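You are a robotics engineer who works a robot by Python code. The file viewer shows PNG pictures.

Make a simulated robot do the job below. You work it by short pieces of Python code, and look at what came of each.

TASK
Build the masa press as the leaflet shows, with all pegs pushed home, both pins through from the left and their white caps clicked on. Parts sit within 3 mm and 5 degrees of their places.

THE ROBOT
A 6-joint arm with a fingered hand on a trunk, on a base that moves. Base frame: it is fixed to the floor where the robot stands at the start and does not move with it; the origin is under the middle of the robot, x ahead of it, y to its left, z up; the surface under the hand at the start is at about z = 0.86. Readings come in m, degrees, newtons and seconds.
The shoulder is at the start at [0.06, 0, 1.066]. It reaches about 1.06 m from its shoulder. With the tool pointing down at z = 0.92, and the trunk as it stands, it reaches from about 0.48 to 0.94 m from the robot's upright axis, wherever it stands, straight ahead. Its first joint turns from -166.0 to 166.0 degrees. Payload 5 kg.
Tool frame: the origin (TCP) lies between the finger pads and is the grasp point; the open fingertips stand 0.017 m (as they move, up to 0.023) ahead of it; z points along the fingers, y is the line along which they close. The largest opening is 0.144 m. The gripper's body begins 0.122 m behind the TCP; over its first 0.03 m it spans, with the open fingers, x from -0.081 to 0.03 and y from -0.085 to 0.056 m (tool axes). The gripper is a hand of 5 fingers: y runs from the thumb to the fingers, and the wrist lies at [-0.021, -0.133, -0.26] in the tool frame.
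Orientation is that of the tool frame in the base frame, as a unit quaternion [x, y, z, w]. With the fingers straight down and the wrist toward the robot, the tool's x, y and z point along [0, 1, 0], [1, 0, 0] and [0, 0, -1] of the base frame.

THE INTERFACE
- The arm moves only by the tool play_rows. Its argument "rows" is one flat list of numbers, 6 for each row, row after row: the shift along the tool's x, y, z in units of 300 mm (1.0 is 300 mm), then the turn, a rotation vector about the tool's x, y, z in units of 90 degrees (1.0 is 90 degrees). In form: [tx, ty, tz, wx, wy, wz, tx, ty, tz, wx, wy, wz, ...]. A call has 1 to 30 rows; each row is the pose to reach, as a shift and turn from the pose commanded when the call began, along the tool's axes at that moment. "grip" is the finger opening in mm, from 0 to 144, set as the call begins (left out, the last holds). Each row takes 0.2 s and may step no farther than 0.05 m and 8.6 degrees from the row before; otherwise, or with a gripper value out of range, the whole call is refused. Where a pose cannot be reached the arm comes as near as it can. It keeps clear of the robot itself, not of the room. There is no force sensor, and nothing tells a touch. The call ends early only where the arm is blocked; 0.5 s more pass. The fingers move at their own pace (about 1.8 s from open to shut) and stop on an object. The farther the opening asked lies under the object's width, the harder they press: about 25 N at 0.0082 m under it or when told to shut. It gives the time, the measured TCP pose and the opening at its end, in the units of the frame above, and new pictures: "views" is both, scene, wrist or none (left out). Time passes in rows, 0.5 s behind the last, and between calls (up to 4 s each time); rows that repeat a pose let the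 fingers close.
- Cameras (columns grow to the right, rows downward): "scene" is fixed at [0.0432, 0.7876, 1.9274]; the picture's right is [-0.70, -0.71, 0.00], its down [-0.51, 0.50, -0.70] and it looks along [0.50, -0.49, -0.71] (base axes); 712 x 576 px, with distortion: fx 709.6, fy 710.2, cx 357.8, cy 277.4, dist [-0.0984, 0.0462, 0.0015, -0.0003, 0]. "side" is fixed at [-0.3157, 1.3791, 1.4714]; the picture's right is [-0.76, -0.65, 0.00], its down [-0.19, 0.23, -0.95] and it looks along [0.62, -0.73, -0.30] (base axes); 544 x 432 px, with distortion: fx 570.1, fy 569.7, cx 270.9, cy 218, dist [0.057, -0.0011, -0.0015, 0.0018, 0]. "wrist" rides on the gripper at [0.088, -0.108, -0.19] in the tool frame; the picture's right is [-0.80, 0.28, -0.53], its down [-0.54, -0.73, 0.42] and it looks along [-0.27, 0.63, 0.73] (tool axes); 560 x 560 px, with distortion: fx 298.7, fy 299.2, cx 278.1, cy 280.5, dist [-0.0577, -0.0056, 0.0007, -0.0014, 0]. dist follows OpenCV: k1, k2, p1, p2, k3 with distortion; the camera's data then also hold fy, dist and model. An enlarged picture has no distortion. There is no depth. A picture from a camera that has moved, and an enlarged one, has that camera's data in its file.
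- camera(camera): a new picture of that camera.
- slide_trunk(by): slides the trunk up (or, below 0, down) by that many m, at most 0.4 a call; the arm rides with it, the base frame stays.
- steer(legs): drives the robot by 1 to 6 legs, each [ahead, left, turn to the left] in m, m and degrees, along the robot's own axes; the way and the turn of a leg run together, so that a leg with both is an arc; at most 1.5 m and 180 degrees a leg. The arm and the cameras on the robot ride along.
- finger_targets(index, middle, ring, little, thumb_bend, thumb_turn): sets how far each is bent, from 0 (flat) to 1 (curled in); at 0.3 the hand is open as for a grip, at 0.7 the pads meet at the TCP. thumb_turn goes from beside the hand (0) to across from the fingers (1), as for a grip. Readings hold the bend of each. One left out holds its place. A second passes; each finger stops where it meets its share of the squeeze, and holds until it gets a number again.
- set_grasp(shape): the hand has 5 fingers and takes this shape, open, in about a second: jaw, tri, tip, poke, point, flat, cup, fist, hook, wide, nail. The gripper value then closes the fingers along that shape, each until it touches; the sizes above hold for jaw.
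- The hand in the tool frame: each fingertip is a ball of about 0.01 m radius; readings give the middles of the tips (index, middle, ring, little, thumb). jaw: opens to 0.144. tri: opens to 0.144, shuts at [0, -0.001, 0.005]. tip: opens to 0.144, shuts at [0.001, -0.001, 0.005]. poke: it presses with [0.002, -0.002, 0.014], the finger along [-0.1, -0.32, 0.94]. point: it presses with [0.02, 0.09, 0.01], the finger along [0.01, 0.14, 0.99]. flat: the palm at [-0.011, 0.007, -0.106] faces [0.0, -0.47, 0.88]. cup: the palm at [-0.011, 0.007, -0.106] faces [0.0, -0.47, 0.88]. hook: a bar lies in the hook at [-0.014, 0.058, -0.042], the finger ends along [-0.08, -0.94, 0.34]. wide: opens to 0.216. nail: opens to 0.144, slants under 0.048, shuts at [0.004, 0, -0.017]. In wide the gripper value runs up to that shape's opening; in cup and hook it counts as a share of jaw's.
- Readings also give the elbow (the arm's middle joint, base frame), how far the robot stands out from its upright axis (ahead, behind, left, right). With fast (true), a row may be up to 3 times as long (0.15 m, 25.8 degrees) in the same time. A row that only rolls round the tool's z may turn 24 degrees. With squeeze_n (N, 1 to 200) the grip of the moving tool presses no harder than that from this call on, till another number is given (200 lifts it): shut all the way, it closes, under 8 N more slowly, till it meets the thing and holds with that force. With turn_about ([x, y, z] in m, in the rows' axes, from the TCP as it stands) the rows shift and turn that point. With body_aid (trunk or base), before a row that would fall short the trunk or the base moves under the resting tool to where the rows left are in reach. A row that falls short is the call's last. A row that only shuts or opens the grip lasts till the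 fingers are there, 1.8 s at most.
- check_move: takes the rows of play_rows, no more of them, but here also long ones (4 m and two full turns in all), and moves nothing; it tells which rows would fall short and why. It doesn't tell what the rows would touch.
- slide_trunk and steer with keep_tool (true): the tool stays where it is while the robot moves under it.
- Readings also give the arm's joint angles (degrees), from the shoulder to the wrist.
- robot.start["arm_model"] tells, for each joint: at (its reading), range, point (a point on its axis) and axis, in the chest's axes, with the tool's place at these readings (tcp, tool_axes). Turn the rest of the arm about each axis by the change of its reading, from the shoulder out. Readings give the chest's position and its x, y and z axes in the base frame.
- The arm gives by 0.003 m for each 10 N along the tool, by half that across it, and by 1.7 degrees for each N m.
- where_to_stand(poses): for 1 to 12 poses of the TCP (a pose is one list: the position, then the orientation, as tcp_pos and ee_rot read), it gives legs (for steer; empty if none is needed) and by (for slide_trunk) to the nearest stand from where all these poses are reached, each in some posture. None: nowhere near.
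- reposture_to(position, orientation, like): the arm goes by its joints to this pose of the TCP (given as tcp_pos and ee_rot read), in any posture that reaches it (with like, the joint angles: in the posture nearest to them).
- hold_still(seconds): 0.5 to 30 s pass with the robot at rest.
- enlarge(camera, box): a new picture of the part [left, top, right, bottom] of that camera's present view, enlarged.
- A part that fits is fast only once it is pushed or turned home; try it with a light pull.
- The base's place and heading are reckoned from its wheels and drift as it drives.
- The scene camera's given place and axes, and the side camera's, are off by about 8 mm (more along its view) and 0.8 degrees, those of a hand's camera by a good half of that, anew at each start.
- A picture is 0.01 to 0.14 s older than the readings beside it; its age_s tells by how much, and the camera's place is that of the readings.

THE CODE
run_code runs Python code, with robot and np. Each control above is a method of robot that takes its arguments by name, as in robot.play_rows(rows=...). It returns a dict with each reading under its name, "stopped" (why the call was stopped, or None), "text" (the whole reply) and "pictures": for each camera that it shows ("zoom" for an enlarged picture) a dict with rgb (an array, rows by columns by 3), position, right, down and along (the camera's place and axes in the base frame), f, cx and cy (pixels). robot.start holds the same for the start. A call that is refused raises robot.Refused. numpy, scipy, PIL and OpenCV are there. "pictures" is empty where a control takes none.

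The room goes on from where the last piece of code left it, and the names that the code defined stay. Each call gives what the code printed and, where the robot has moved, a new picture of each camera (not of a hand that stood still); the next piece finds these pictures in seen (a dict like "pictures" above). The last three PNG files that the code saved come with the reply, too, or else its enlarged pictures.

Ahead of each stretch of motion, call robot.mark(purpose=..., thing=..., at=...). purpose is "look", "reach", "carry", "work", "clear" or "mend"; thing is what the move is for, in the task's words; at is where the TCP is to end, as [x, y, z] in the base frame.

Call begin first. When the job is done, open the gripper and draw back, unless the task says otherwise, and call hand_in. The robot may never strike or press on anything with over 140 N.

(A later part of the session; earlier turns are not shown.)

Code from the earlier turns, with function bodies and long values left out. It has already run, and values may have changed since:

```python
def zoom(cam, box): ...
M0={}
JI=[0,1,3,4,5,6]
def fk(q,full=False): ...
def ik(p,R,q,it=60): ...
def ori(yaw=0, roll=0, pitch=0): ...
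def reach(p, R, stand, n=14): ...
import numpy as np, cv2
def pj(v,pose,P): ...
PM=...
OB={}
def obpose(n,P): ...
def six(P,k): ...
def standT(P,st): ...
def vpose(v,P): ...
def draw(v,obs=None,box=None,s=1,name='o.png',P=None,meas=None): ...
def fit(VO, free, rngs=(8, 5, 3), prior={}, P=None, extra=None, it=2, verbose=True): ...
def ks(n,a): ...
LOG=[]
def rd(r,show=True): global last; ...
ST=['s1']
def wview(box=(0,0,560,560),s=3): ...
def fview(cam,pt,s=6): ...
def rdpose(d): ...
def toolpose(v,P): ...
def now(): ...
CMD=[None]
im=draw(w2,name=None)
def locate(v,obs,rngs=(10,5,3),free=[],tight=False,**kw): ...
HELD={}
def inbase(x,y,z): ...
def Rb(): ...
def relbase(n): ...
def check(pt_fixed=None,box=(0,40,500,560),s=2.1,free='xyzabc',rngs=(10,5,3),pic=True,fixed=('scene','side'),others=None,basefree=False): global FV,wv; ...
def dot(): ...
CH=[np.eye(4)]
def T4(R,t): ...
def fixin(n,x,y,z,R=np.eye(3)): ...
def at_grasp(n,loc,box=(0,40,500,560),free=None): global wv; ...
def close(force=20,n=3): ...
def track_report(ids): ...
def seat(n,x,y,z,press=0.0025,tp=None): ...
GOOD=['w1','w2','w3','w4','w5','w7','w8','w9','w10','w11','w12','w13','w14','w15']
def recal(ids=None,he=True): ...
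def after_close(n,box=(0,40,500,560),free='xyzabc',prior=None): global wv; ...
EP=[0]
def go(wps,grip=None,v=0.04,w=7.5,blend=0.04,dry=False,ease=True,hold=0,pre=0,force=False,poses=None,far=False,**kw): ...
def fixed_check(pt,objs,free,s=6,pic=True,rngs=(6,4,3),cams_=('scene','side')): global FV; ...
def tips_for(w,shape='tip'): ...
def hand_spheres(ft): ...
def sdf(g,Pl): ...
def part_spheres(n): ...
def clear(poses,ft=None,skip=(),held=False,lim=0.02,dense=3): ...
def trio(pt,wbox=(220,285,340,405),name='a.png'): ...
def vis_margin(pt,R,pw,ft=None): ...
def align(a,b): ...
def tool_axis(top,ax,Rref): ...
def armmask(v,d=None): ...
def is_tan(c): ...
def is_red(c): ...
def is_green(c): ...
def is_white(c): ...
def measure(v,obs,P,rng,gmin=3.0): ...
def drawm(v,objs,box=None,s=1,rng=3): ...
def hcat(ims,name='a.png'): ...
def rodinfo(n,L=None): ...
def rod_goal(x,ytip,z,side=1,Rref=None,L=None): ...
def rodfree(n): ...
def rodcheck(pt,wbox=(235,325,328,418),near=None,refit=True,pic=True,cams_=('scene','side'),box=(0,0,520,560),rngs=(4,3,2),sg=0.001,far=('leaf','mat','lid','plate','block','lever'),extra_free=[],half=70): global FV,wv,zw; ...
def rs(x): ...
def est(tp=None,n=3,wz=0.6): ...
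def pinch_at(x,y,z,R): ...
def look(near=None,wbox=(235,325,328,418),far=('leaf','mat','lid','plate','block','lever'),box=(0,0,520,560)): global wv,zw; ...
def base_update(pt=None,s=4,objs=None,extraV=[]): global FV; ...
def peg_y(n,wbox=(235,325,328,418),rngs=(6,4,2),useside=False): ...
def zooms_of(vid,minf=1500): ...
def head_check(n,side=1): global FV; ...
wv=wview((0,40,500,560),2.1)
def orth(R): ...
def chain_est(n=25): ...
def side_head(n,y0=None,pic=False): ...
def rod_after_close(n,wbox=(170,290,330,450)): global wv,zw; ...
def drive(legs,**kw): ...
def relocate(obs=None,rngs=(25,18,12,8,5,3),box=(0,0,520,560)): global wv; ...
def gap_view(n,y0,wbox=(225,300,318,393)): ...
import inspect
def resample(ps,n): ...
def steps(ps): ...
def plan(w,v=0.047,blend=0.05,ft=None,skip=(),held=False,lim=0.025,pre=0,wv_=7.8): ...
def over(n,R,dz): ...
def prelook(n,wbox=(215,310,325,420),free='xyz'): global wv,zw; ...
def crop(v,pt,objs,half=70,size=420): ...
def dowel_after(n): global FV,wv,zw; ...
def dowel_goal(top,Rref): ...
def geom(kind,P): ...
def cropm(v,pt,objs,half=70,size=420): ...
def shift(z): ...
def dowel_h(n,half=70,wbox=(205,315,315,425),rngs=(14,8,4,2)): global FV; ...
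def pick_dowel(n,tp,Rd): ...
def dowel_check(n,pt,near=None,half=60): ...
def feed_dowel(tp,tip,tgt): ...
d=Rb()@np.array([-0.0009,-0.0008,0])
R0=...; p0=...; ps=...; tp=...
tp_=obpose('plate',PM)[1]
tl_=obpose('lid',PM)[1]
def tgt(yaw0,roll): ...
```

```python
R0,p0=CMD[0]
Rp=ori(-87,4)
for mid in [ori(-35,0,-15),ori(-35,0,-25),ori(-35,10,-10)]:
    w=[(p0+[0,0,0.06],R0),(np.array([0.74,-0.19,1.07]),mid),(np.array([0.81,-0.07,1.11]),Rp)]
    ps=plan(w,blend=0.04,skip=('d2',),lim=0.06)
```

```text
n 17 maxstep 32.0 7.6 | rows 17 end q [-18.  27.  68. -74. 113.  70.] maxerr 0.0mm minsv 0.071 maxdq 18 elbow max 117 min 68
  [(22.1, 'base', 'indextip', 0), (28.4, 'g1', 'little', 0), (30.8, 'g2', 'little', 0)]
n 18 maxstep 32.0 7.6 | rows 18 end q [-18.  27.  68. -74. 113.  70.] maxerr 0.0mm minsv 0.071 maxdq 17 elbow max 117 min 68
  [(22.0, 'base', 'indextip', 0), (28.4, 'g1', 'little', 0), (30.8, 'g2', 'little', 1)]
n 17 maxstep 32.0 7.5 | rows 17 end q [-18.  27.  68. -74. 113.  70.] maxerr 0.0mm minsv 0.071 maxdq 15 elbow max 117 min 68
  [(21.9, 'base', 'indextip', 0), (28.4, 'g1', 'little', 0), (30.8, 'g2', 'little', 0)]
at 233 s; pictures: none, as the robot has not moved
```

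```python
robot.mark(purpose='reach',thing='light plate',at=[0.99,0.476,0.883])
go(None,poses=ps)
r=rd(robot.set_grasp(shape='wide')); print(r['fingertips'],r['width'],r['bend'])
x,y,h=last['robot x, y, heading']; dx,dy=0.19-x,0.41-y; c,s=np.cos(np.radians(h)),np.sin(np.radians(h))
r=drive([[c*dx+s*dy,-s*dx+c*dy,0]])
tp=relocate()
print(tp[1],now()[1]); hcat([draw(wv,list(OB),name=None)])
```

```text
rows 17 end q [-18.  27.  68. -74. 113.  70.] maxerr 0.0mm minsv 0.071 maxdq 15 elbow max 117 min 68
t 237.1 tcp [0.8089, -0.0703, 1.1131] [0.999, 0.028, 0.033, -0.003] w 0.0 q [-18.3, 26.1, 0.0, 68.4, -73.3, 112.6, 70.2] chest [0.1301, -0.1298, 1.0652]  
 meas-aim mm [-0.5 -1.1 -1.1] deg [0.19 0.24 0.24] | meas-chain [-0.8 -0.3 -0.6] [0.1  0.07 0.17]
t 238.0 tcp [0.8089, -0.0707, 1.1132] [0.999, 0.029, 0.035, -0.001] w 0.204 q [-18.3, 26.0, 0.0, 68.6, -73.4, 112.4, 70.3] chest [0.13, -0.1298, 1.0652]  
[[0.0086, 0.116, -0.0236], [-0.0151, 0.1087, -0.019], [-0.0406, 0.105, -0.0224], [-0.0661, 0.0993, -0.0414], [-0.002, -0.1146, -0.0188]] 0.204 [0.14, 0.2, 0.19, 0.12, 0.0, 1.0]
t 241.2 tcp [0.869, 0.4468, 1.1128] [0.999, 0.019, 0.034, -0.001] w 0.2153 q [-18.3, 26.1, 0.0, 68.5, -73.4, 112.6, 70.2] chest [0.1885, 0.4, 1.0653]  
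[0.1906, 0.4005, -1.0]
w82 he_t [ 0.0889 -0.1076 -0.1898] he_R diff [ 0.0059  0.136  -0.0778]
 view w82 n 913 med|r| 0.4 out% 3
 vis-read mm [ 2.2 10.   0.7] deg [0.08 0.14 0.77]
he [ 5.4 -3.1 -5.5] [-0.44  0.63 -0.4 ] rms mm [0.67 0.94 0.47] deg [0.06 0.08 0.08]
s2 [ 0.4 -0.2 -4.2] [-0.02  0.03  0.01]
s3 [ 8.3 -1.3 -3.8] [0.   0.02 0.79]
[0.8715 0.456  1.109 ] [0.8715 0.456  1.1087]
at 241 s; pictures: scene, wrist, side, a.png
```

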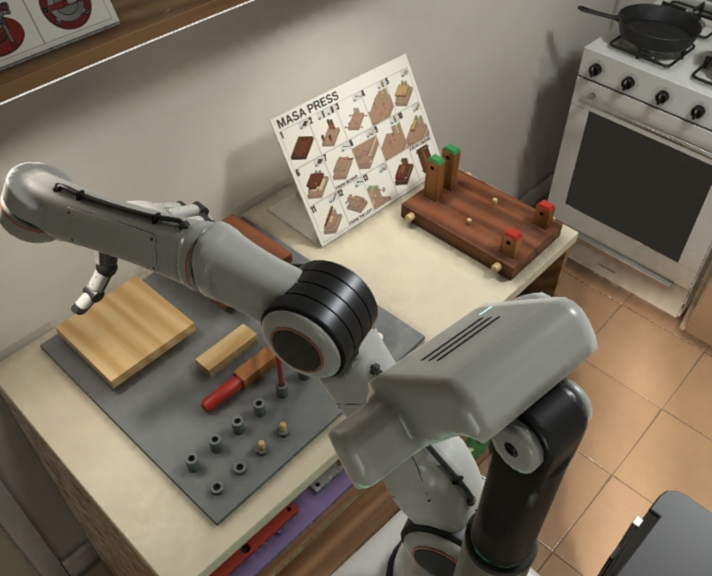

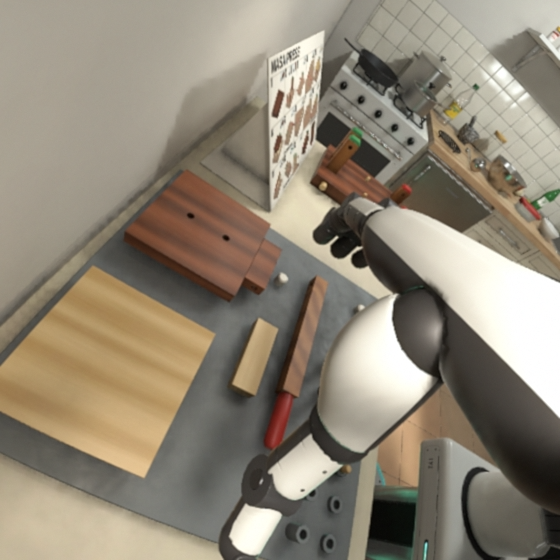

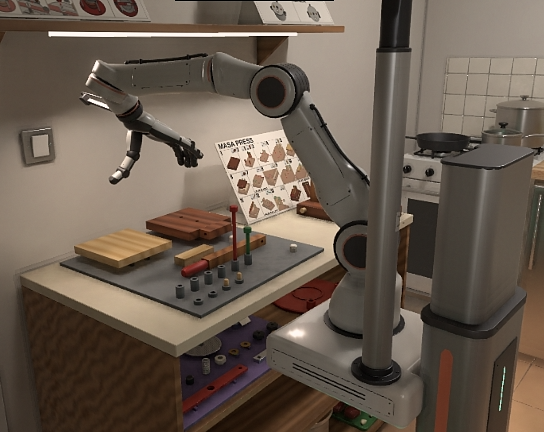

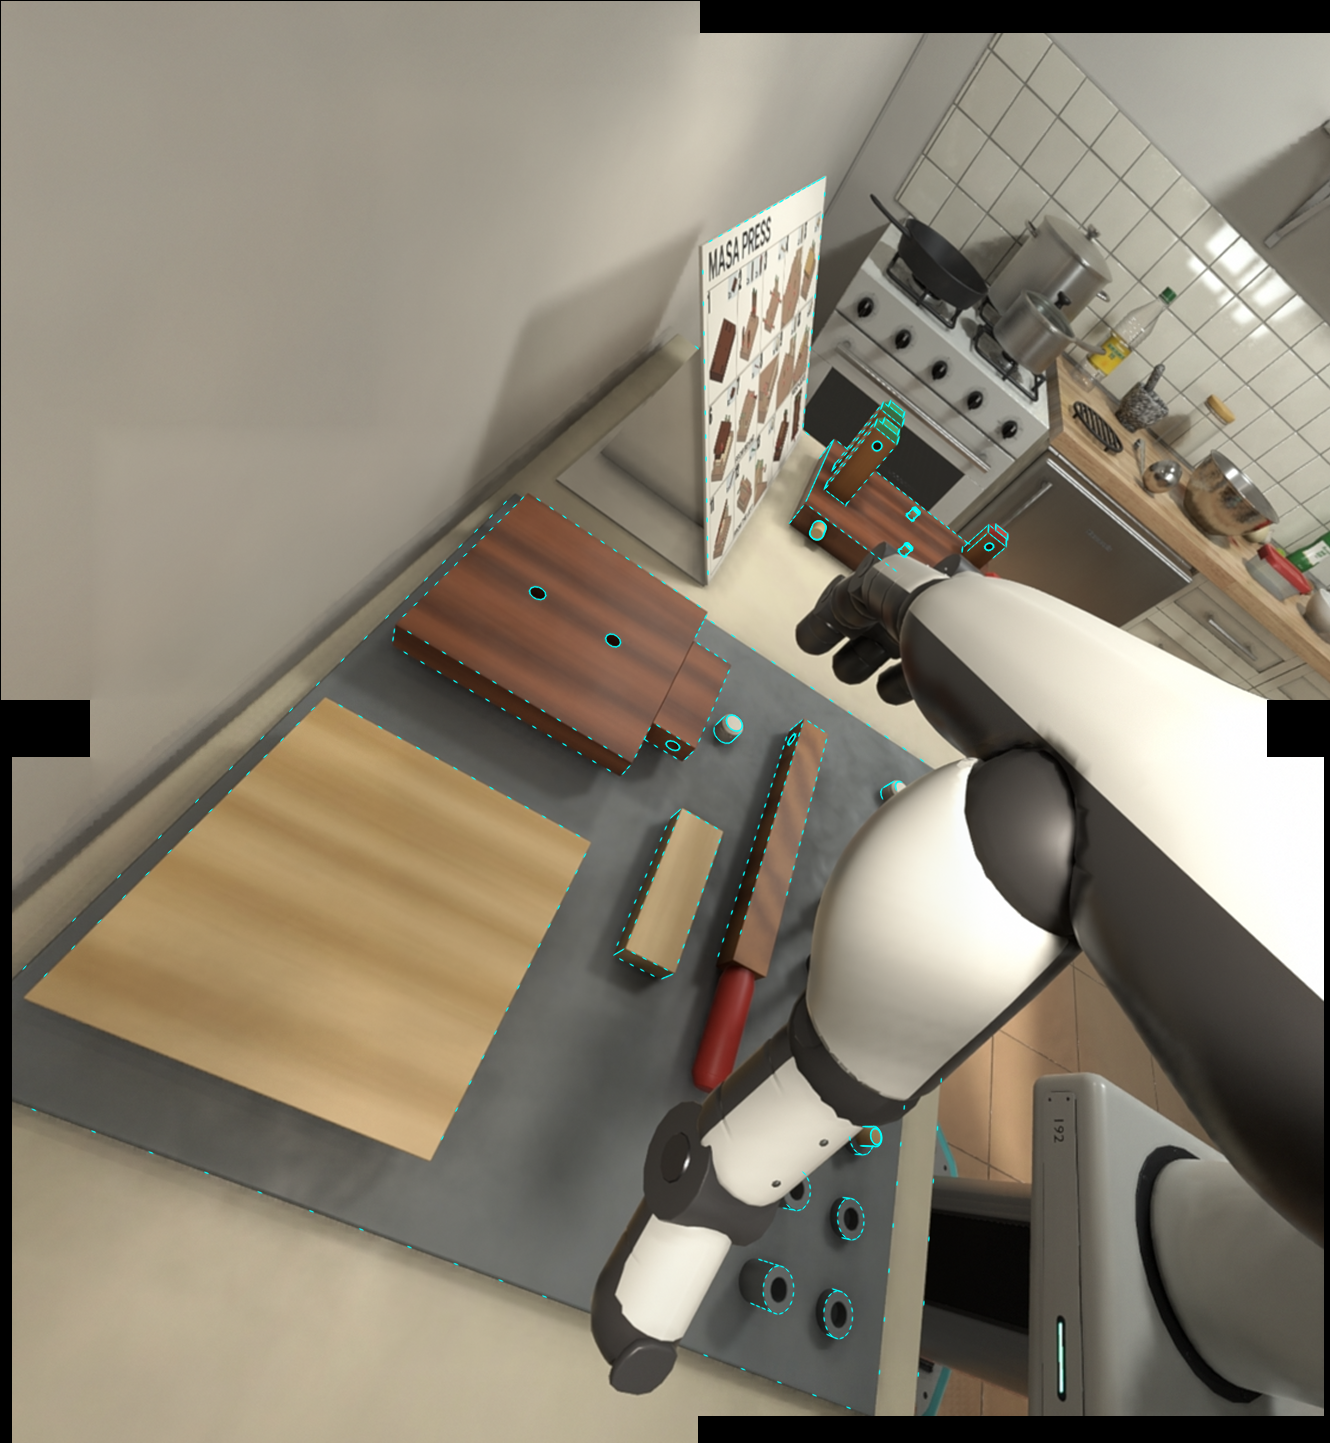

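```python
print(last['fingertips'],last['width'],last['bend'])
z1=zoom('side',(85,95,215,200)); hcat([z1['rgb']])
```

```text
[[0.008, 0.1167, -0.0245], [-0.0144, 0.1179, -0.024], [-0.0382, 0.1196, -0.0293], [-0.0657, 0.1126, -0.0569], [0.0002, -0.1203, -0.0233]] 0.2153 [0.14, 0.15, 0.12, 0.0, 0.0, 1.0]
at 241 s; pictures: a.png
```

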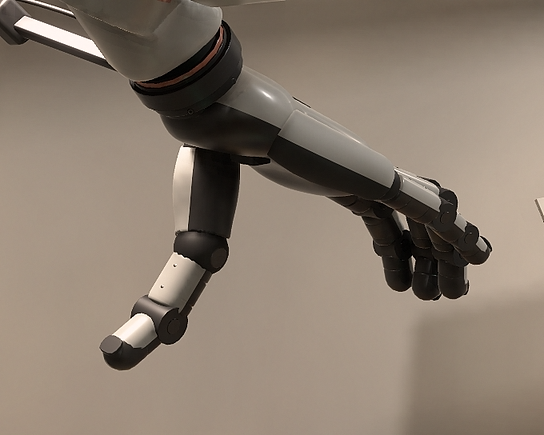

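```python
def ray(v,u):
    R,t=vpose(v,PM); d=R@np.array([(u[0]-v['cx'])/v['f'],(u[1]-v['cy'])/v['f'],1.0]); return t,d
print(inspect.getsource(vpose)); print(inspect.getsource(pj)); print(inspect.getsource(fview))
tp=toolpose(wv,PM)
def on_tool_x(v,u,x=0.0):
    o,d=ray(v,u); o=tp[0].T@(o-tp[1]); d=tp[0].T@d; return ((o+d*(x-o[0])/d[0])*1000).round(1)
for u in [(640,1335),(712,1178),(850,1040)]: print('wrist',on_tool_x(wv,u))
vs=fview('side',tp[1]+tp[0]@np.array([0,0,-0.06]),4)
im=vs['rgb'].copy()
ft=np.array(last['fingertips']); uv,z=pj(vs,vpose(vs,PM),ft@tp[0].T+tp[1])
for u in uv: cv2.circle(im,(int(u[0]),int(u[1])),3,(0,255,255),-1)
print(uv); hcat([im])
```

```text
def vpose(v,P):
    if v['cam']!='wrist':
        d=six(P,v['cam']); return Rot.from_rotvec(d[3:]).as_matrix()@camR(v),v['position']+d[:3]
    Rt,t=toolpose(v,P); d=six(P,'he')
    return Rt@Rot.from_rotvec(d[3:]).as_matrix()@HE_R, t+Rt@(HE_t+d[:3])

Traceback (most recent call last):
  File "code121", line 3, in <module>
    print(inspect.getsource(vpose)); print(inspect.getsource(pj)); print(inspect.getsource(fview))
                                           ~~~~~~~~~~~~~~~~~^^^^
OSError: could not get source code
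at 241 s; pictures: none, as the robot has not moved
```

```python
tp=toolpose(wv,PM)
def on_tool_x(v,u,x=0.0):
    o,d=ray(v,u); o=tp[0].T@(o-tp[1]); d=tp[0].T@d; return ((o+d*(x-o[0])/d[0])*1000).round(1)
for u in [(640,1335),(712,1178),(850,1040)]: print('wrist',on_tool_x(wv,u))
vs=fview('side',tp[1]+tp[0]@np.array([0,0,-0.06]),4)
im=vs['rgb'].copy()
ft=np.array(last['fingertips']); uv,z=pj(vs,vpose(vs,PM),ft@tp[0].T+tp[1])
for u in uv: cv2.circle(im,(int(u[0]),int(u[1])),3,(0,255,255),-1)
print(uv); hcat([im])
```

```text
wrist [   0.  -124.4  -27.4]
wrist [  0.  -94.1 -40.6]
wrist [  0.  -65.6 -81.8]
[[392.6839 237.4168]
 [417.1761 243.8755]
 [444.0355 242.4161]
 [466.5646 211.7369]
 [122.7882 307.9003]]
at 241 s; pictures: a.png
```

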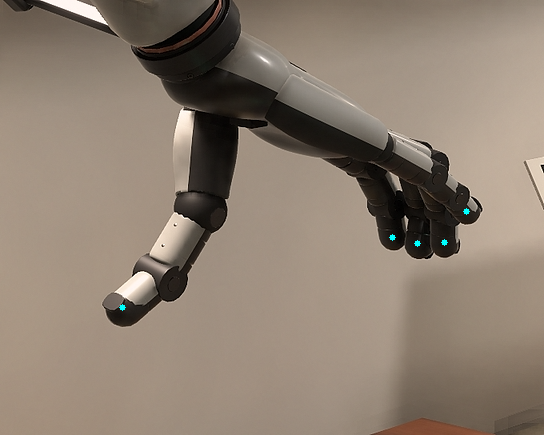

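```python
def armclear(poses):
    q=np.radians(np.array(last['joint angles'])[JI]); Rs,ts=standT(PM,ST[0]); C=np.array(last['chest axes']).T; c=np.array(last['chest position']); W=lambda x:(np.array(x)@C.T+c)@Rs.T+ts
    res={}
    for i,(pp,R) in enumerate(poses):
        q,e,sv=ik(C.T@(Rs.T@(pp-ts)-c),C.T@Rs.T@R,q); _,_,P,A=fk(q,True); wr=pp+R@np.array([-0.021,-0.133,-0.26])
        P=[W(x) for x in P]; X=[];rr=[]
        for a,b,r in [(P[1],P[2],0.075),(P[2],P[3],0.075),(P[3],P[4],0.062),(P[4],P[5],0.06),(P[5],wr,0.055)]:
            X.append(a+(b-a)*np.linspace(0,1,12)[:,None]); rr+=[r]*12
        X=np.vstack(X); rr=np.array(rr)
        d={'shelf':np.hypot(np.maximum(0.93-X[:,0],0),np.maximum(1.35-X[:,2],0))-rr,'wall':1.15-X[:,0]-rr}
        for n in OB:
            if n==HELD.get('n'): continue
            Ro,t=obpose(n,PM); d[n]=sdf(geom(OB[n]['kind'],PM),(X-t)@Ro)-rr
        for k,v in d.items():
            if v.min()<res.get(k,(0.06,))[0]: res[k]=(round(float(v.min()),3),i)
    return res
CMD[0]=est(tp); R0,p0=CMD[0]
def wide_pose(n,dz,depth=0.004,zt=-0.011,roll=4,pitch=0.0,xc=-0.008):
    Ro,t=obpose(n,PM); H=PM[{'plate':'plH','lid':'ldH'}[n]]; yaw=np.degrees(np.arctan2(Ro[1,0],Ro[0,0]))
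    R=ori(yaw-90,roll,pitch); return t+[0,0,H-depth+dz]-R@np.array([xc,0,zt]),R
g=wide_pose('plate',0.022)
w=[(np.array([0.89,0.465,1.02]),Rp),(g[0]+[-0.01,0,0.025],g[1]),g]
ps=plan(w,blend=0.04,lim=0.04); print(armclear(ps)); print(g)
```

```text
est-vis mm [-0.   0.  -0.1] deg [-0.01 -0.03 -0.  ]
n 7 maxstep 45.0 0.1 | rows 7 end q [-17.  59.  42. -70. 105.  77.] maxerr 0.0mm minsv 0.046 maxdq 10 elbow max 72 min 42
  [(27.2, 'plate', 'middletip', 6)]
{'shelf': (0.038, 0)}
(array([1.0003, 0.4769, 0.9166]), array([[ 0.9962,  0.0515,  0.0697],
       [ 0.0513, -0.9987,  0.0036],
       [ 0.0698,  0.    , -0.9976]]))
at 241 s; pictures: none, as the robot has not moved
```

```python
robot.mark(purpose='reach',thing='light plate',at=list(g[0]))
go(None,poses=ps,grip=202)
print(last['fingertips'],last['bend'])
wv=wview((0,0,520,560),2.1); tp=locate(wv,[k for k in OB if k not in('table',)]); GOOD.append(wv['id'])
R,t=obpose('plate',PM); print('plate top centre in tool',(tp[0].T@(t+[0,0,PM['plH']]-tp[1])*1000).round(1))
print('tips in plate frame',((np.array(last['fingertips'])@tp[0].T+tp[1]-t)@R*1000).round(1))
hcat([cv2.resize(drawm(wv,list(OB)),None,fx=0.7,fy=0.7,interpolation=cv2.INTER_AREA)])
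```

```text
rows 7 end q [-17.  59.  42. -70. 105.  77.] maxerr 0.0mm minsv 0.046 maxdq 10 elbow max 72 min 42
t 243.2 tcp [0.9989, 0.4667, 0.9207] [0.999, 0.021, 0.035, 0.0] w 0.2008 q [-16.8, 58.1, 0.0, 42.7, -69.6, 104.1, 77.0] chest [0.1904, 0.4006, 1.0661]  
 meas-aim mm [ 0.8  0.8 -0.1] deg [-0.08  0.01  0.24] | meas-chain [0.5 0.3 0.1] [-0.02  0.06  0.12]
[[0.0084, 0.1106, -0.0168], [-0.0159, 0.1107, -0.0162], [-0.0392, 0.1122, -0.0218], [-0.0634, 0.1073, -0.0501], [0.0002, -0.112, -0.0179]] [0.18, 0.18, 0.16, 0.02, 0.0, 1.0]
w83 he_t [ 0.088  -0.1067 -0.1905] he_R diff [0.1026 0.1466 0.0781]
 view w83 n 662 med|r| 0.42 out% 4
 vis-read mm [-0.3 -0.3  0.3] deg [ 0.08 -0.04 -0.17] sd [np.float64(0.05), np.float64(0.03), np.float64(0.07)]
plate top centre in tool [-9.8  0.5  7.1]
tips in plate frame [[  16.7 -110.1   46.5]
 [  -7.5 -110.3   44.2]
 [ -31.2 -111.8   48.1]
 [ -57.3 -106.9   74.7]
 [   8.1  112.5   47. ]]
at 243 s; pictures: scene, wrist, side, a.png
```

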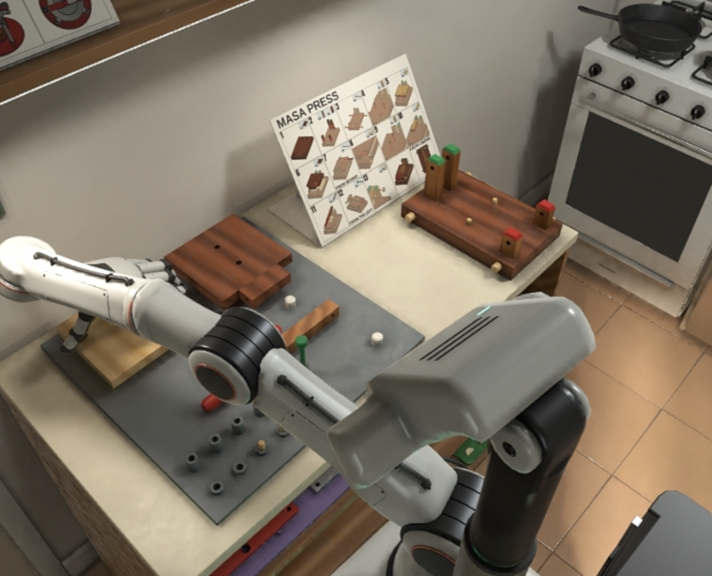

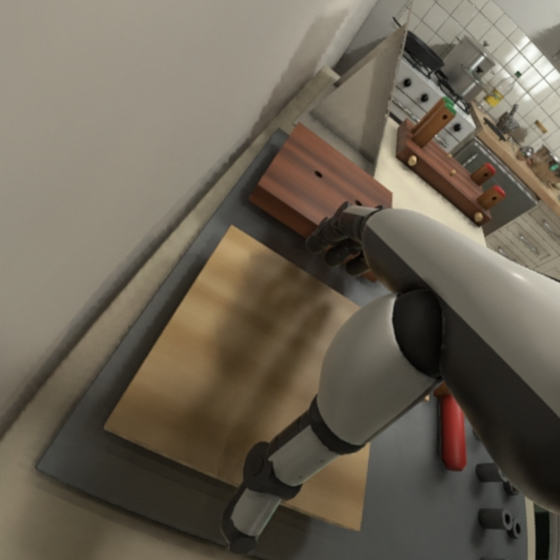

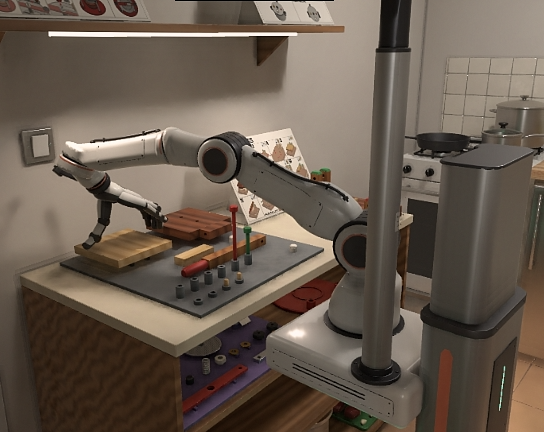

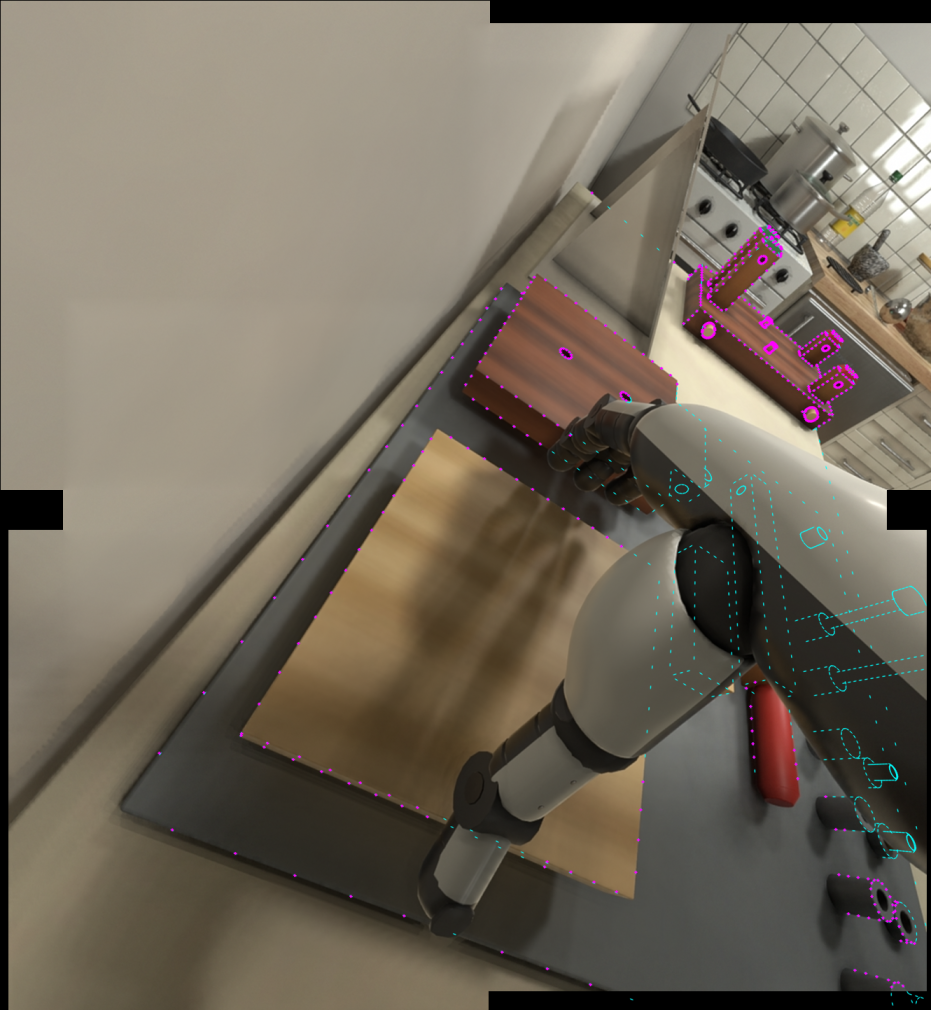

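```python
vs=fview('side',tp[1]+tp[0]@np.array([0,0,-0.05]),5); vc=fview('scene',tp[1]+tp[0]@np.array([0,0.1,-0.03]),6)
def marks(v,tp,ft):
    im=v['rgb'].copy(); uv,z=pj(v,vpose(v,PM),np.array(ft)@tp[0].T+tp[1])
    for u in uv: cv2.circle(im,(int(u[0]),int(u[1])),2,(0,255,255),-1)
    return im,uv
def grid(v,tp,x,box=None,s=2):
    im=cv2.resize(v['rgb'],None,fx=s,fy=s,interpolation=cv2.INTER_CUBIC); im=np.clip((im/255.)**0.65*255,0,255).astype(np.uint8)
    for y in np.arange(-0.13,0.151,0.01):
        for z in np.arange(-0.12,0.021,0.01):
            u=pj(v,vpose(v,PM),(tp[0]@np.array([x,y,z])+tp[1])[None])[0][0]*s+(s-1)/2
            big=abs(round(y*100))%5==0 and abs(round(z*100))%5==0
            cv2.circle(im,(int(u[0]),int(u[1])),3 if big else 1,(255,0,0) if big else (0,255,0),-1)
    return im
hcat([grid(vs,tp,0.0)],'a.png')
print({k:(type(v),v['rgb'].shape) for k,v in M0.items()}); print(robot.start['fingertips'],robot.start['bend'],robot.start['width'])
```

```text
{'wrist': (<class 'dict'>, (2152, 2129, 3)), 'scene': (<class 'dict'>, (2038, 2340, 3)), 'side': (<class 'dict'>, (1448, 2035, 3))}
[[0.0085, 0.0815, 0.0046], [-0.0158, 0.0813, 0.0066], [-0.0386, 0.0829, 0.0008], [-0.0613, 0.08, -0.0258], [0.0003, -0.0828, 0.0034]] [0.3, 0.3, 0.3, 0.3, 0.3, 0.97] 0.1435
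at 243 s; pictures: a.png
```

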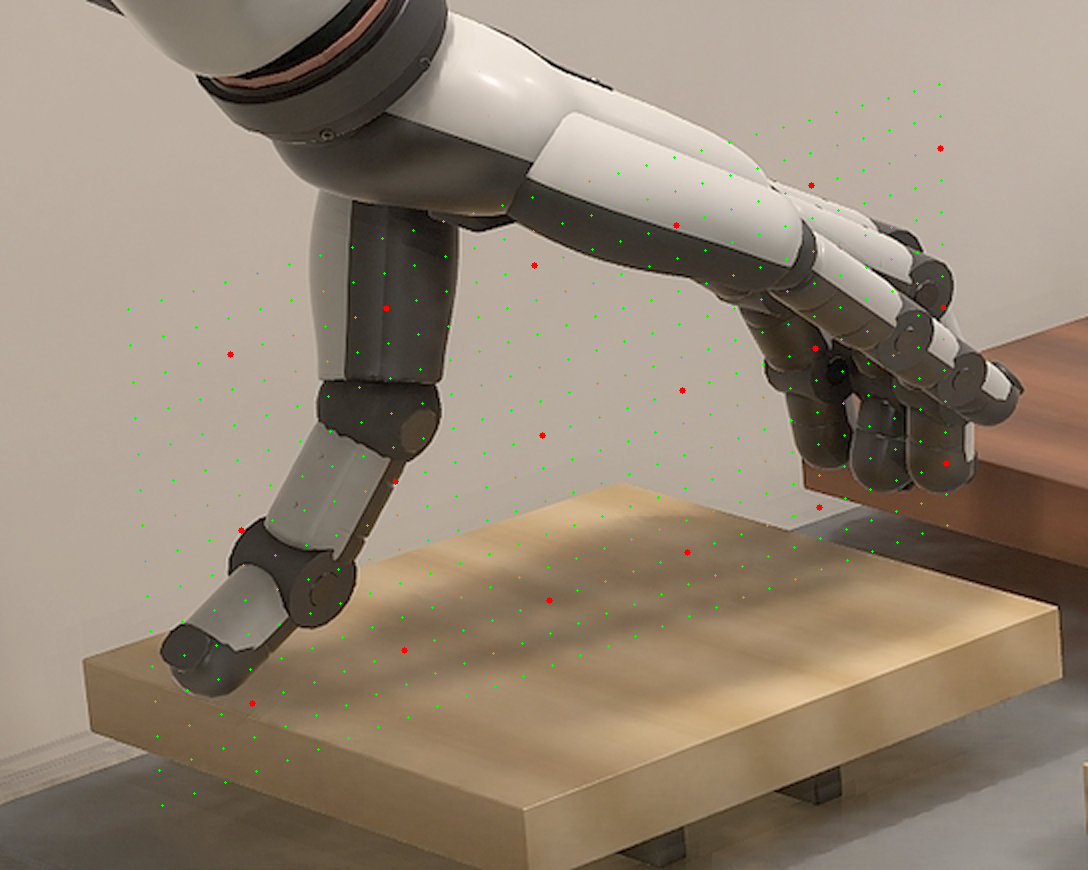

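```python
Rt,t=rdpose(robot.start); Rs,ts=standT(PM,'s0'); tp0=(Rs@Rt,Rs@t+ts)
ims=[]
for c in ('side','scene'):
    v=dict(M0[c]); v['cam']=c
    u=pj(v,vpose(v,PM),(tp0[1]+tp0[0]@np.array([0,0,-0.055]))[None])[0][0].astype(int); hw,hh=(230,190) if c=='scene' else (170,140)
    l,t_=u[0]-hw,u[1]-hh; v2=dict(v); v2['rgb']=v['rgb'][t_:t_+2*hh,l:l+2*hw]; v2['cx']=v['cx']-l; v2['cy']=v['cy']-t_
    ims.append(grid(v2,tp0,0.005,s=3 if c=='side' else 2))
hcat(ims[:1],'a.png'); hcat(ims[1:],'b.png')
```

```text
at 243 s; pictures: a.png, b.png
```

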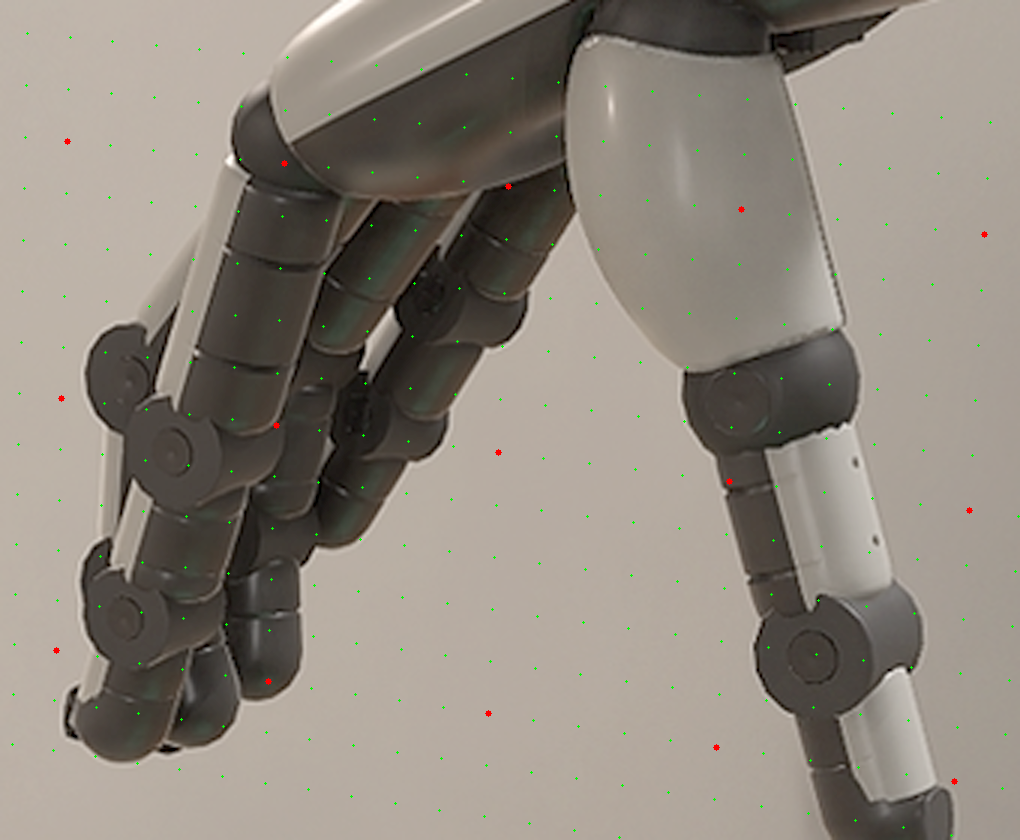

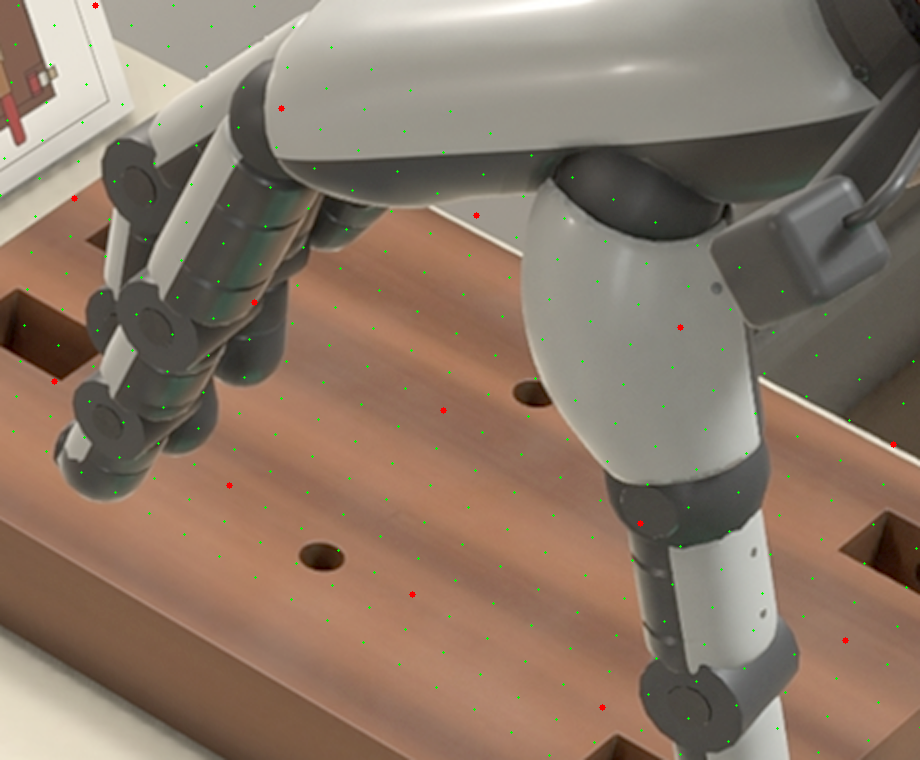

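```python
CMD[0]=est(tp)
def board_pose(n,dz,mid=(-0.008,0.021,-0.008),roll=3,pitch=-6,pose=None):
    Ro,t=pose or obpose(n,PM); H=PM[{'plate':'plH','lid':'ldH'}[n]]; yaw=np.degrees(np.arctan2(Ro[1,0],Ro[0,0]))
    R=ori(yaw-90,roll,pitch); return t+[0,0,H+dz]-R@np.array(mid),R
g=board_pose('plate',0.024); print(g[0]-CMD[0][1])
ps=plan([g],v=0.02,lim=0.03)
robot.mark(purpose='reach',thing='light plate',at=list(g[0]))
go(None,poses=ps)
r=rd(robot.finger_targets(index=0.11,middle=0.11,ring=0.11,little=0.0,thumb_bend=0.22))
LOG[-1].update(chain=CH[0].copy(),st=ST[0],ep=EP[0])
print(last['fingertips'],last['bend'],last['shape'],last['width'])
def board_look(n,pic=True,obs=None):
    global wv,vs
    wv=wview((0,0,520,560),2.1); tp=locate(wv,obs or [k for k in OB if k not in('table',)]); GOOD.append(wv['id'])
    R,t=obpose(n,PM); print('tips in board frame',((np.array(last['fingertips'])@tp[0].T+tp[1]-t)@R*1000).round(1).tolist())
    vs=fview('side',tp[1]+tp[0]@np.array([0,0.02,-0.04]),5)
    if pic: hcat([grid(vs,tp,0.0)],'a.png')
    return tp
tp=board_look('plate')
```

```text
est-vis mm [-0.1  0.  -0.1] deg [-0.01 -0.    0.01]
[-0.0021  0.0212  0.011 ]
n 3 maxstep 8.0 2.0 | rows 3 end q [-16.  58.  40. -64. 106.  73.] maxerr 0.0mm minsv 0.043 maxdq 2 elbow max 42 min 40
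  [(11.2, 'plate', 'middletip', 2)]
rows 3 end q [-16.  58.  40. -64. 106.  73.] maxerr 0.0mm minsv 0.043 maxdq 2 elbow max 42 min 40
t 244.3 tcp [0.9962, 0.4868, 0.931] [0.998, 0.018, 0.024, -0.052] w 0.2008 q [-16.3, 58.3, 0.0, 39.1, -64.6, 106.4, 72.8] chest [0.1904, 0.4006, 1.0661]  
 meas-aim mm [-0.6 -0.8 -0.9] deg [-0.09  0.16 -0.25] | meas-chain [ 0.  -0.2 -0.3] [-0.03  0.12 -0.19]
t 245.6 tcp [0.9968, 0.4888, 0.9319] [0.998, 0.02, 0.025, -0.05] w 0.1864 q [-16.4, 58.4, 0.0, 38.7, -65.1, 106.9, 72.5] chest [0.1902, 0.4007, 1.0662]  
[[0.0116, 0.1096, -0.0102], [-0.0151, 0.1028, -0.003], [-0.043, 0.109, -0.011], [-0.0746, 0.1067, -0.0499], [-0.0261, -0.0867, -0.0031]] [0.17, 0.22, 0.17, 0.0, 0.24, 1.0] fingers 0.1864
w84 he_t [ 0.0885 -0.1075 -0.1893] he_R diff [-0.0019  0.1027  0.1003]
 view w84 n 702 med|r| 0.4 out% 3
 vis-read mm [-0.2 -0.6  1.1] deg [ 0.05  0.01 -0.08] sd [np.float64(0.05), np.float64(0.04), np.float64(0.07)]
tips in board frame [[19.6, -87.8, 41.0], [-6.8, -80.2, 33.1], [-35.0, -87.2, 39.0], [-68.6, -88.7, 76.3], [-18.4, 108.3, 51.6]]
at 246 s; pictures: scene, wrist, side, a.png
```

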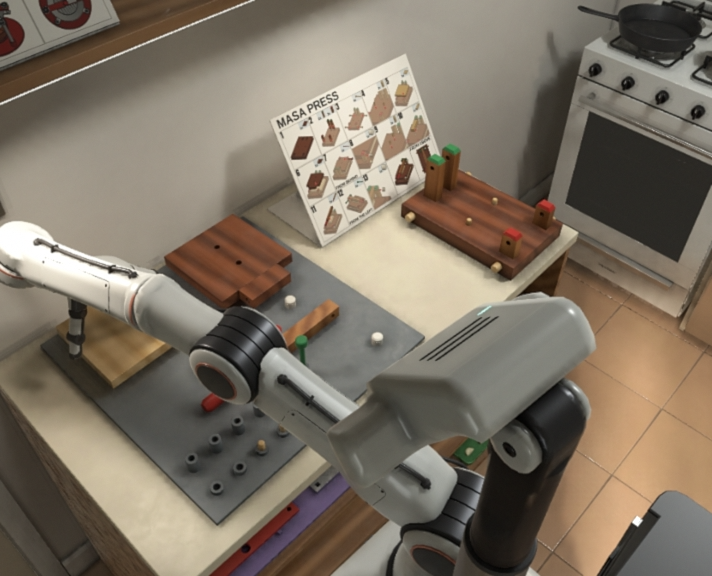

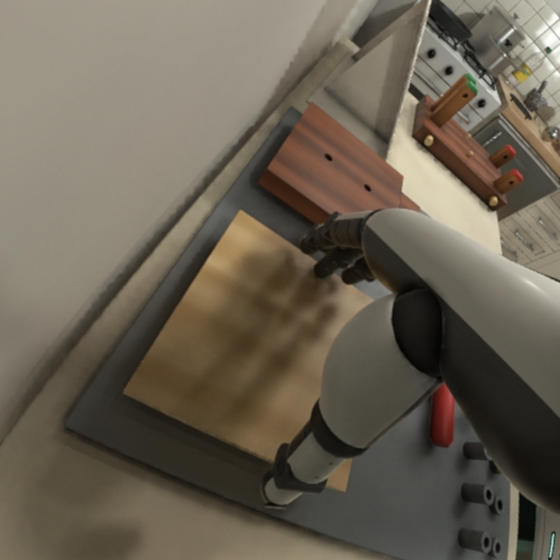

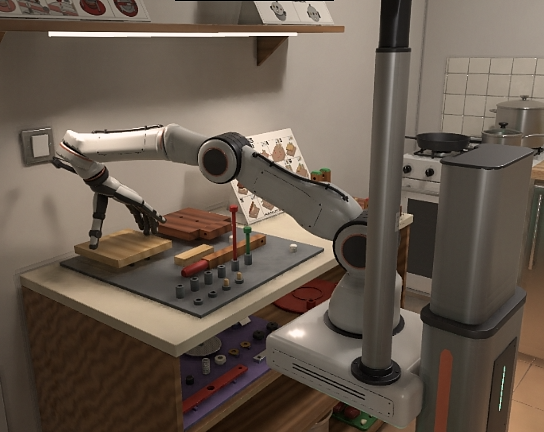

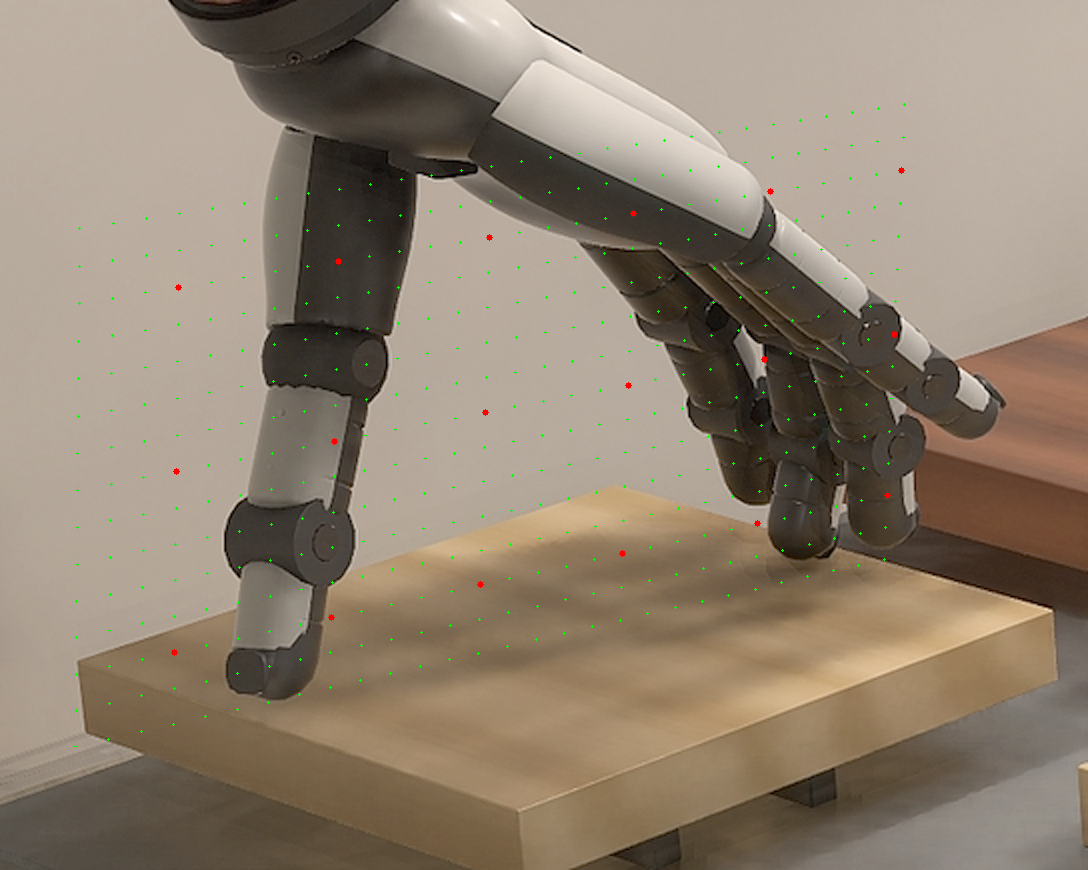

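```python
r=robot.camera(camera='side'); print({k:v for k,v in r.items() if k not in('pictures',)})
print(last['text'])
o=six(PM,'plate').copy()
fit([(wv,['plate']),(vs,['plate'])] if 'mask' in vs else [(wv,['plate'])],ks('plate','xyc'),rngs=(6,4,2)); print((six(PM,'plate')-o)*[1000,1000,1000,57.3,57.3,57.3])
```

```text
{'stopped': None, 'text': 'taken', 'taken': ''}
clock: 245.6
tcp_pos: [0.9968, 0.4888, 0.9319]
ee_rot: [0.998, 0.02, 0.025, -0.05]
width: 0.1864
shape: fingers
bend: [0.17, 0.22, 0.17, 0.0, 0.24, 1.0]
fingertips: [[0.0116, 0.1096, -0.0102], [-0.0151, 0.1028, -0.003], [-0.043, 0.109, -0.011], [-0.0746, 0.1067, -0.0499], [-0.0261, -0.0867, -0.0031]]
joint angles: [-16.4, 58.4, 0.0, 38.7, -65.1, 106.9, 72.5]
elbow: [0.5568, 0.4833, 1.2167]
trunk travel left (down, up): [-0.475, 0.115]
robot x, y, heading: [0.1905, 0.4005, -1.0]
stands out: [0.894, 0.319, 0.319, 0.319]
chest position: [0.1902, 0.4007, 1.0662]
chest axes: [[0.9998, -0.0181, -0.0016], [0.0181, 0.9998, -0.001], [0.0016, 0.001, 1.0]]
 view w84 n 41 med|r| 0.37 out% 0
[-0.0226 -0.0094  0.      0.      0.      0.0186]
at 246 s; pictures: none, as the robot has not moved
```

```python
vs=fview('side',tp[1]+tp[0]@np.array([0,0.02,-0.04]),5); im,uv=marks(vs,tp,last['fingertips'])
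hcat([cv2.resize(im,None,fx=2,fy=2,interpolation=cv2.INTER_CUBIC)])
```

```text
at 246 s; pictures: a.png
```

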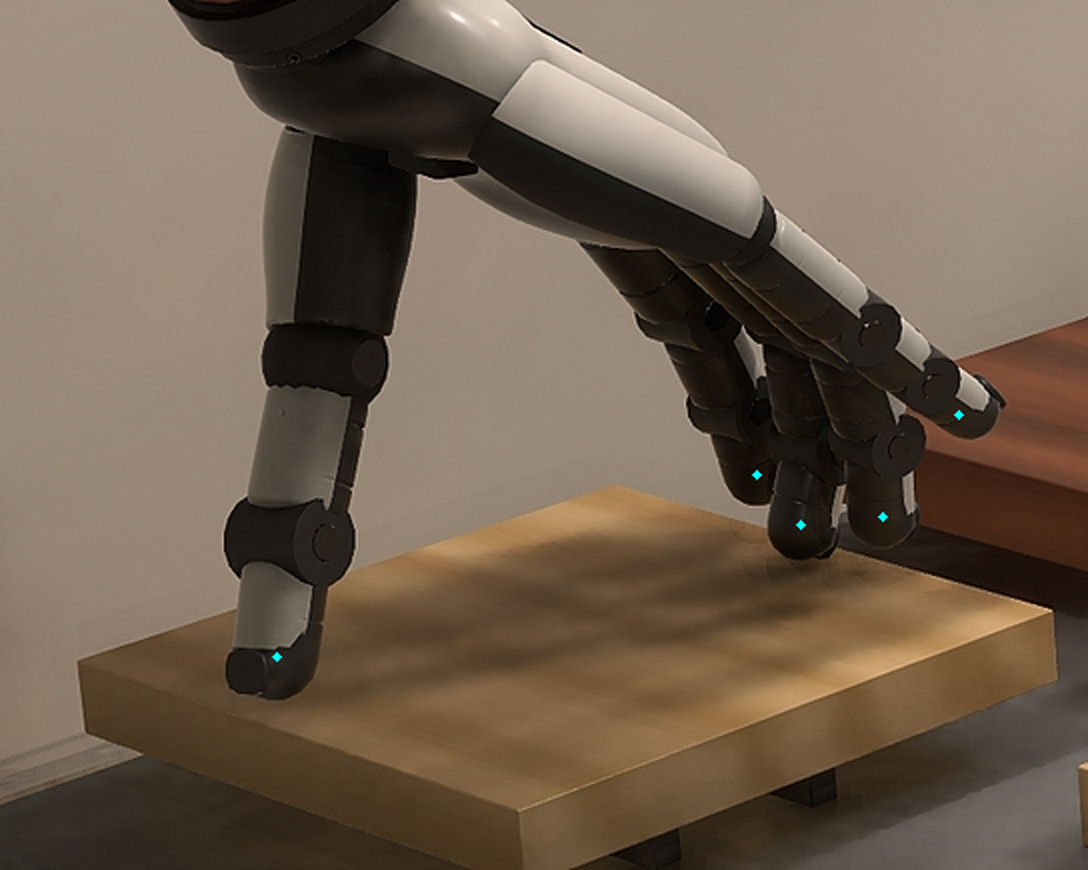

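```python
R0,p0=CMD[0]
robot.mark(purpose='mend',thing='light plate',at=list(p0+[0,0,0.009]))
go([(p0+[0,0,0.009],R0)],v=0.01)
print(last['fingertips'],last['bend'])
def fingers(**k):
    r=rd(robot.finger_targets(**k)); LOG[-1].update(chain=CH[0].copy(),st=ST[0],ep=EP[0]); print(r['fingertips'],r['bend'],r['width']); return r
robot.mark(purpose='reach',thing='light plate',at=list(p0+[0,0,-0.024]))
fingers(index=0.0,middle=0.02,ring=0.0,little=0.0,thumb_bend=0.3)
tp=board_look('plate')
```

```text
rows 1 end q [-16.  58.  38. -65. 107.  72.] maxerr 0.0mm minsv 0.041 maxdq 1 elbow max 38 min 38
t 246.3 tcp [0.9975, 0.4871, 0.9399] [0.998, 0.02, 0.024, -0.052] w 0.1951 q [-16.2, 58.3, 0.0, 37.8, -65.3, 107.9, 71.3] chest [0.1904, 0.4006, 1.0661]  
 meas-aim mm [ 0.7 -0.5 -1. ] deg [-0.09  0.15 -0.02] | meas-chain [ 0.7  0.  -0.3] [0.02 0.09 0.03]
[[0.0128, 0.1189, -0.016], [-0.0151, 0.1156, -0.0061], [-0.0438, 0.1176, -0.0158], [-0.0757, 0.1092, -0.0531], [-0.0261, -0.0867, -0.0031]] [0.11, 0.16, 0.13, 0.0, 0.2, 1.0]
t 247.6 tcp [0.9976, 0.4873, 0.9399] [0.998, 0.02, 0.024, -0.053] w 0.2065 q [-16.2, 58.3, 0.0, 37.9, -65.2, 107.8, 71.4] chest [0.1904, 0.4006, 1.0662]  
[[0.017, 0.1353, -0.0348], [-0.015, 0.1402, -0.018], [-0.0467, 0.1386, -0.0337], [-0.0762, 0.1078, -0.0523], [-0.0248, -0.0781, -0.0004]] [0.0, 0.06, 0.0, 0.01, 0.29, 1.0] 0.2065
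w85 he_t [ 0.0868 -0.1092 -0.1908] he_R diff [ 0.0585  0.1838 -0.0752]
 view w85 n 711 med|r| 0.4 out% 2
 vis-read mm [-0.5 -0.2  0.7] deg [ 0.   -0.09 -0.08] sd [np.float64(0.05), np.float64(0.04), np.float64(0.07)]
tips in board frame [[24.2, -117.0, 70.0], [-6.8, -120.1, 51.2], [-39.3, -120.1, 65.3], [-69.8, -91.3, 85.5], [-16.5, 98.9, 56.1]]
at 248 s; pictures: scene, wrist, side, a.png
```

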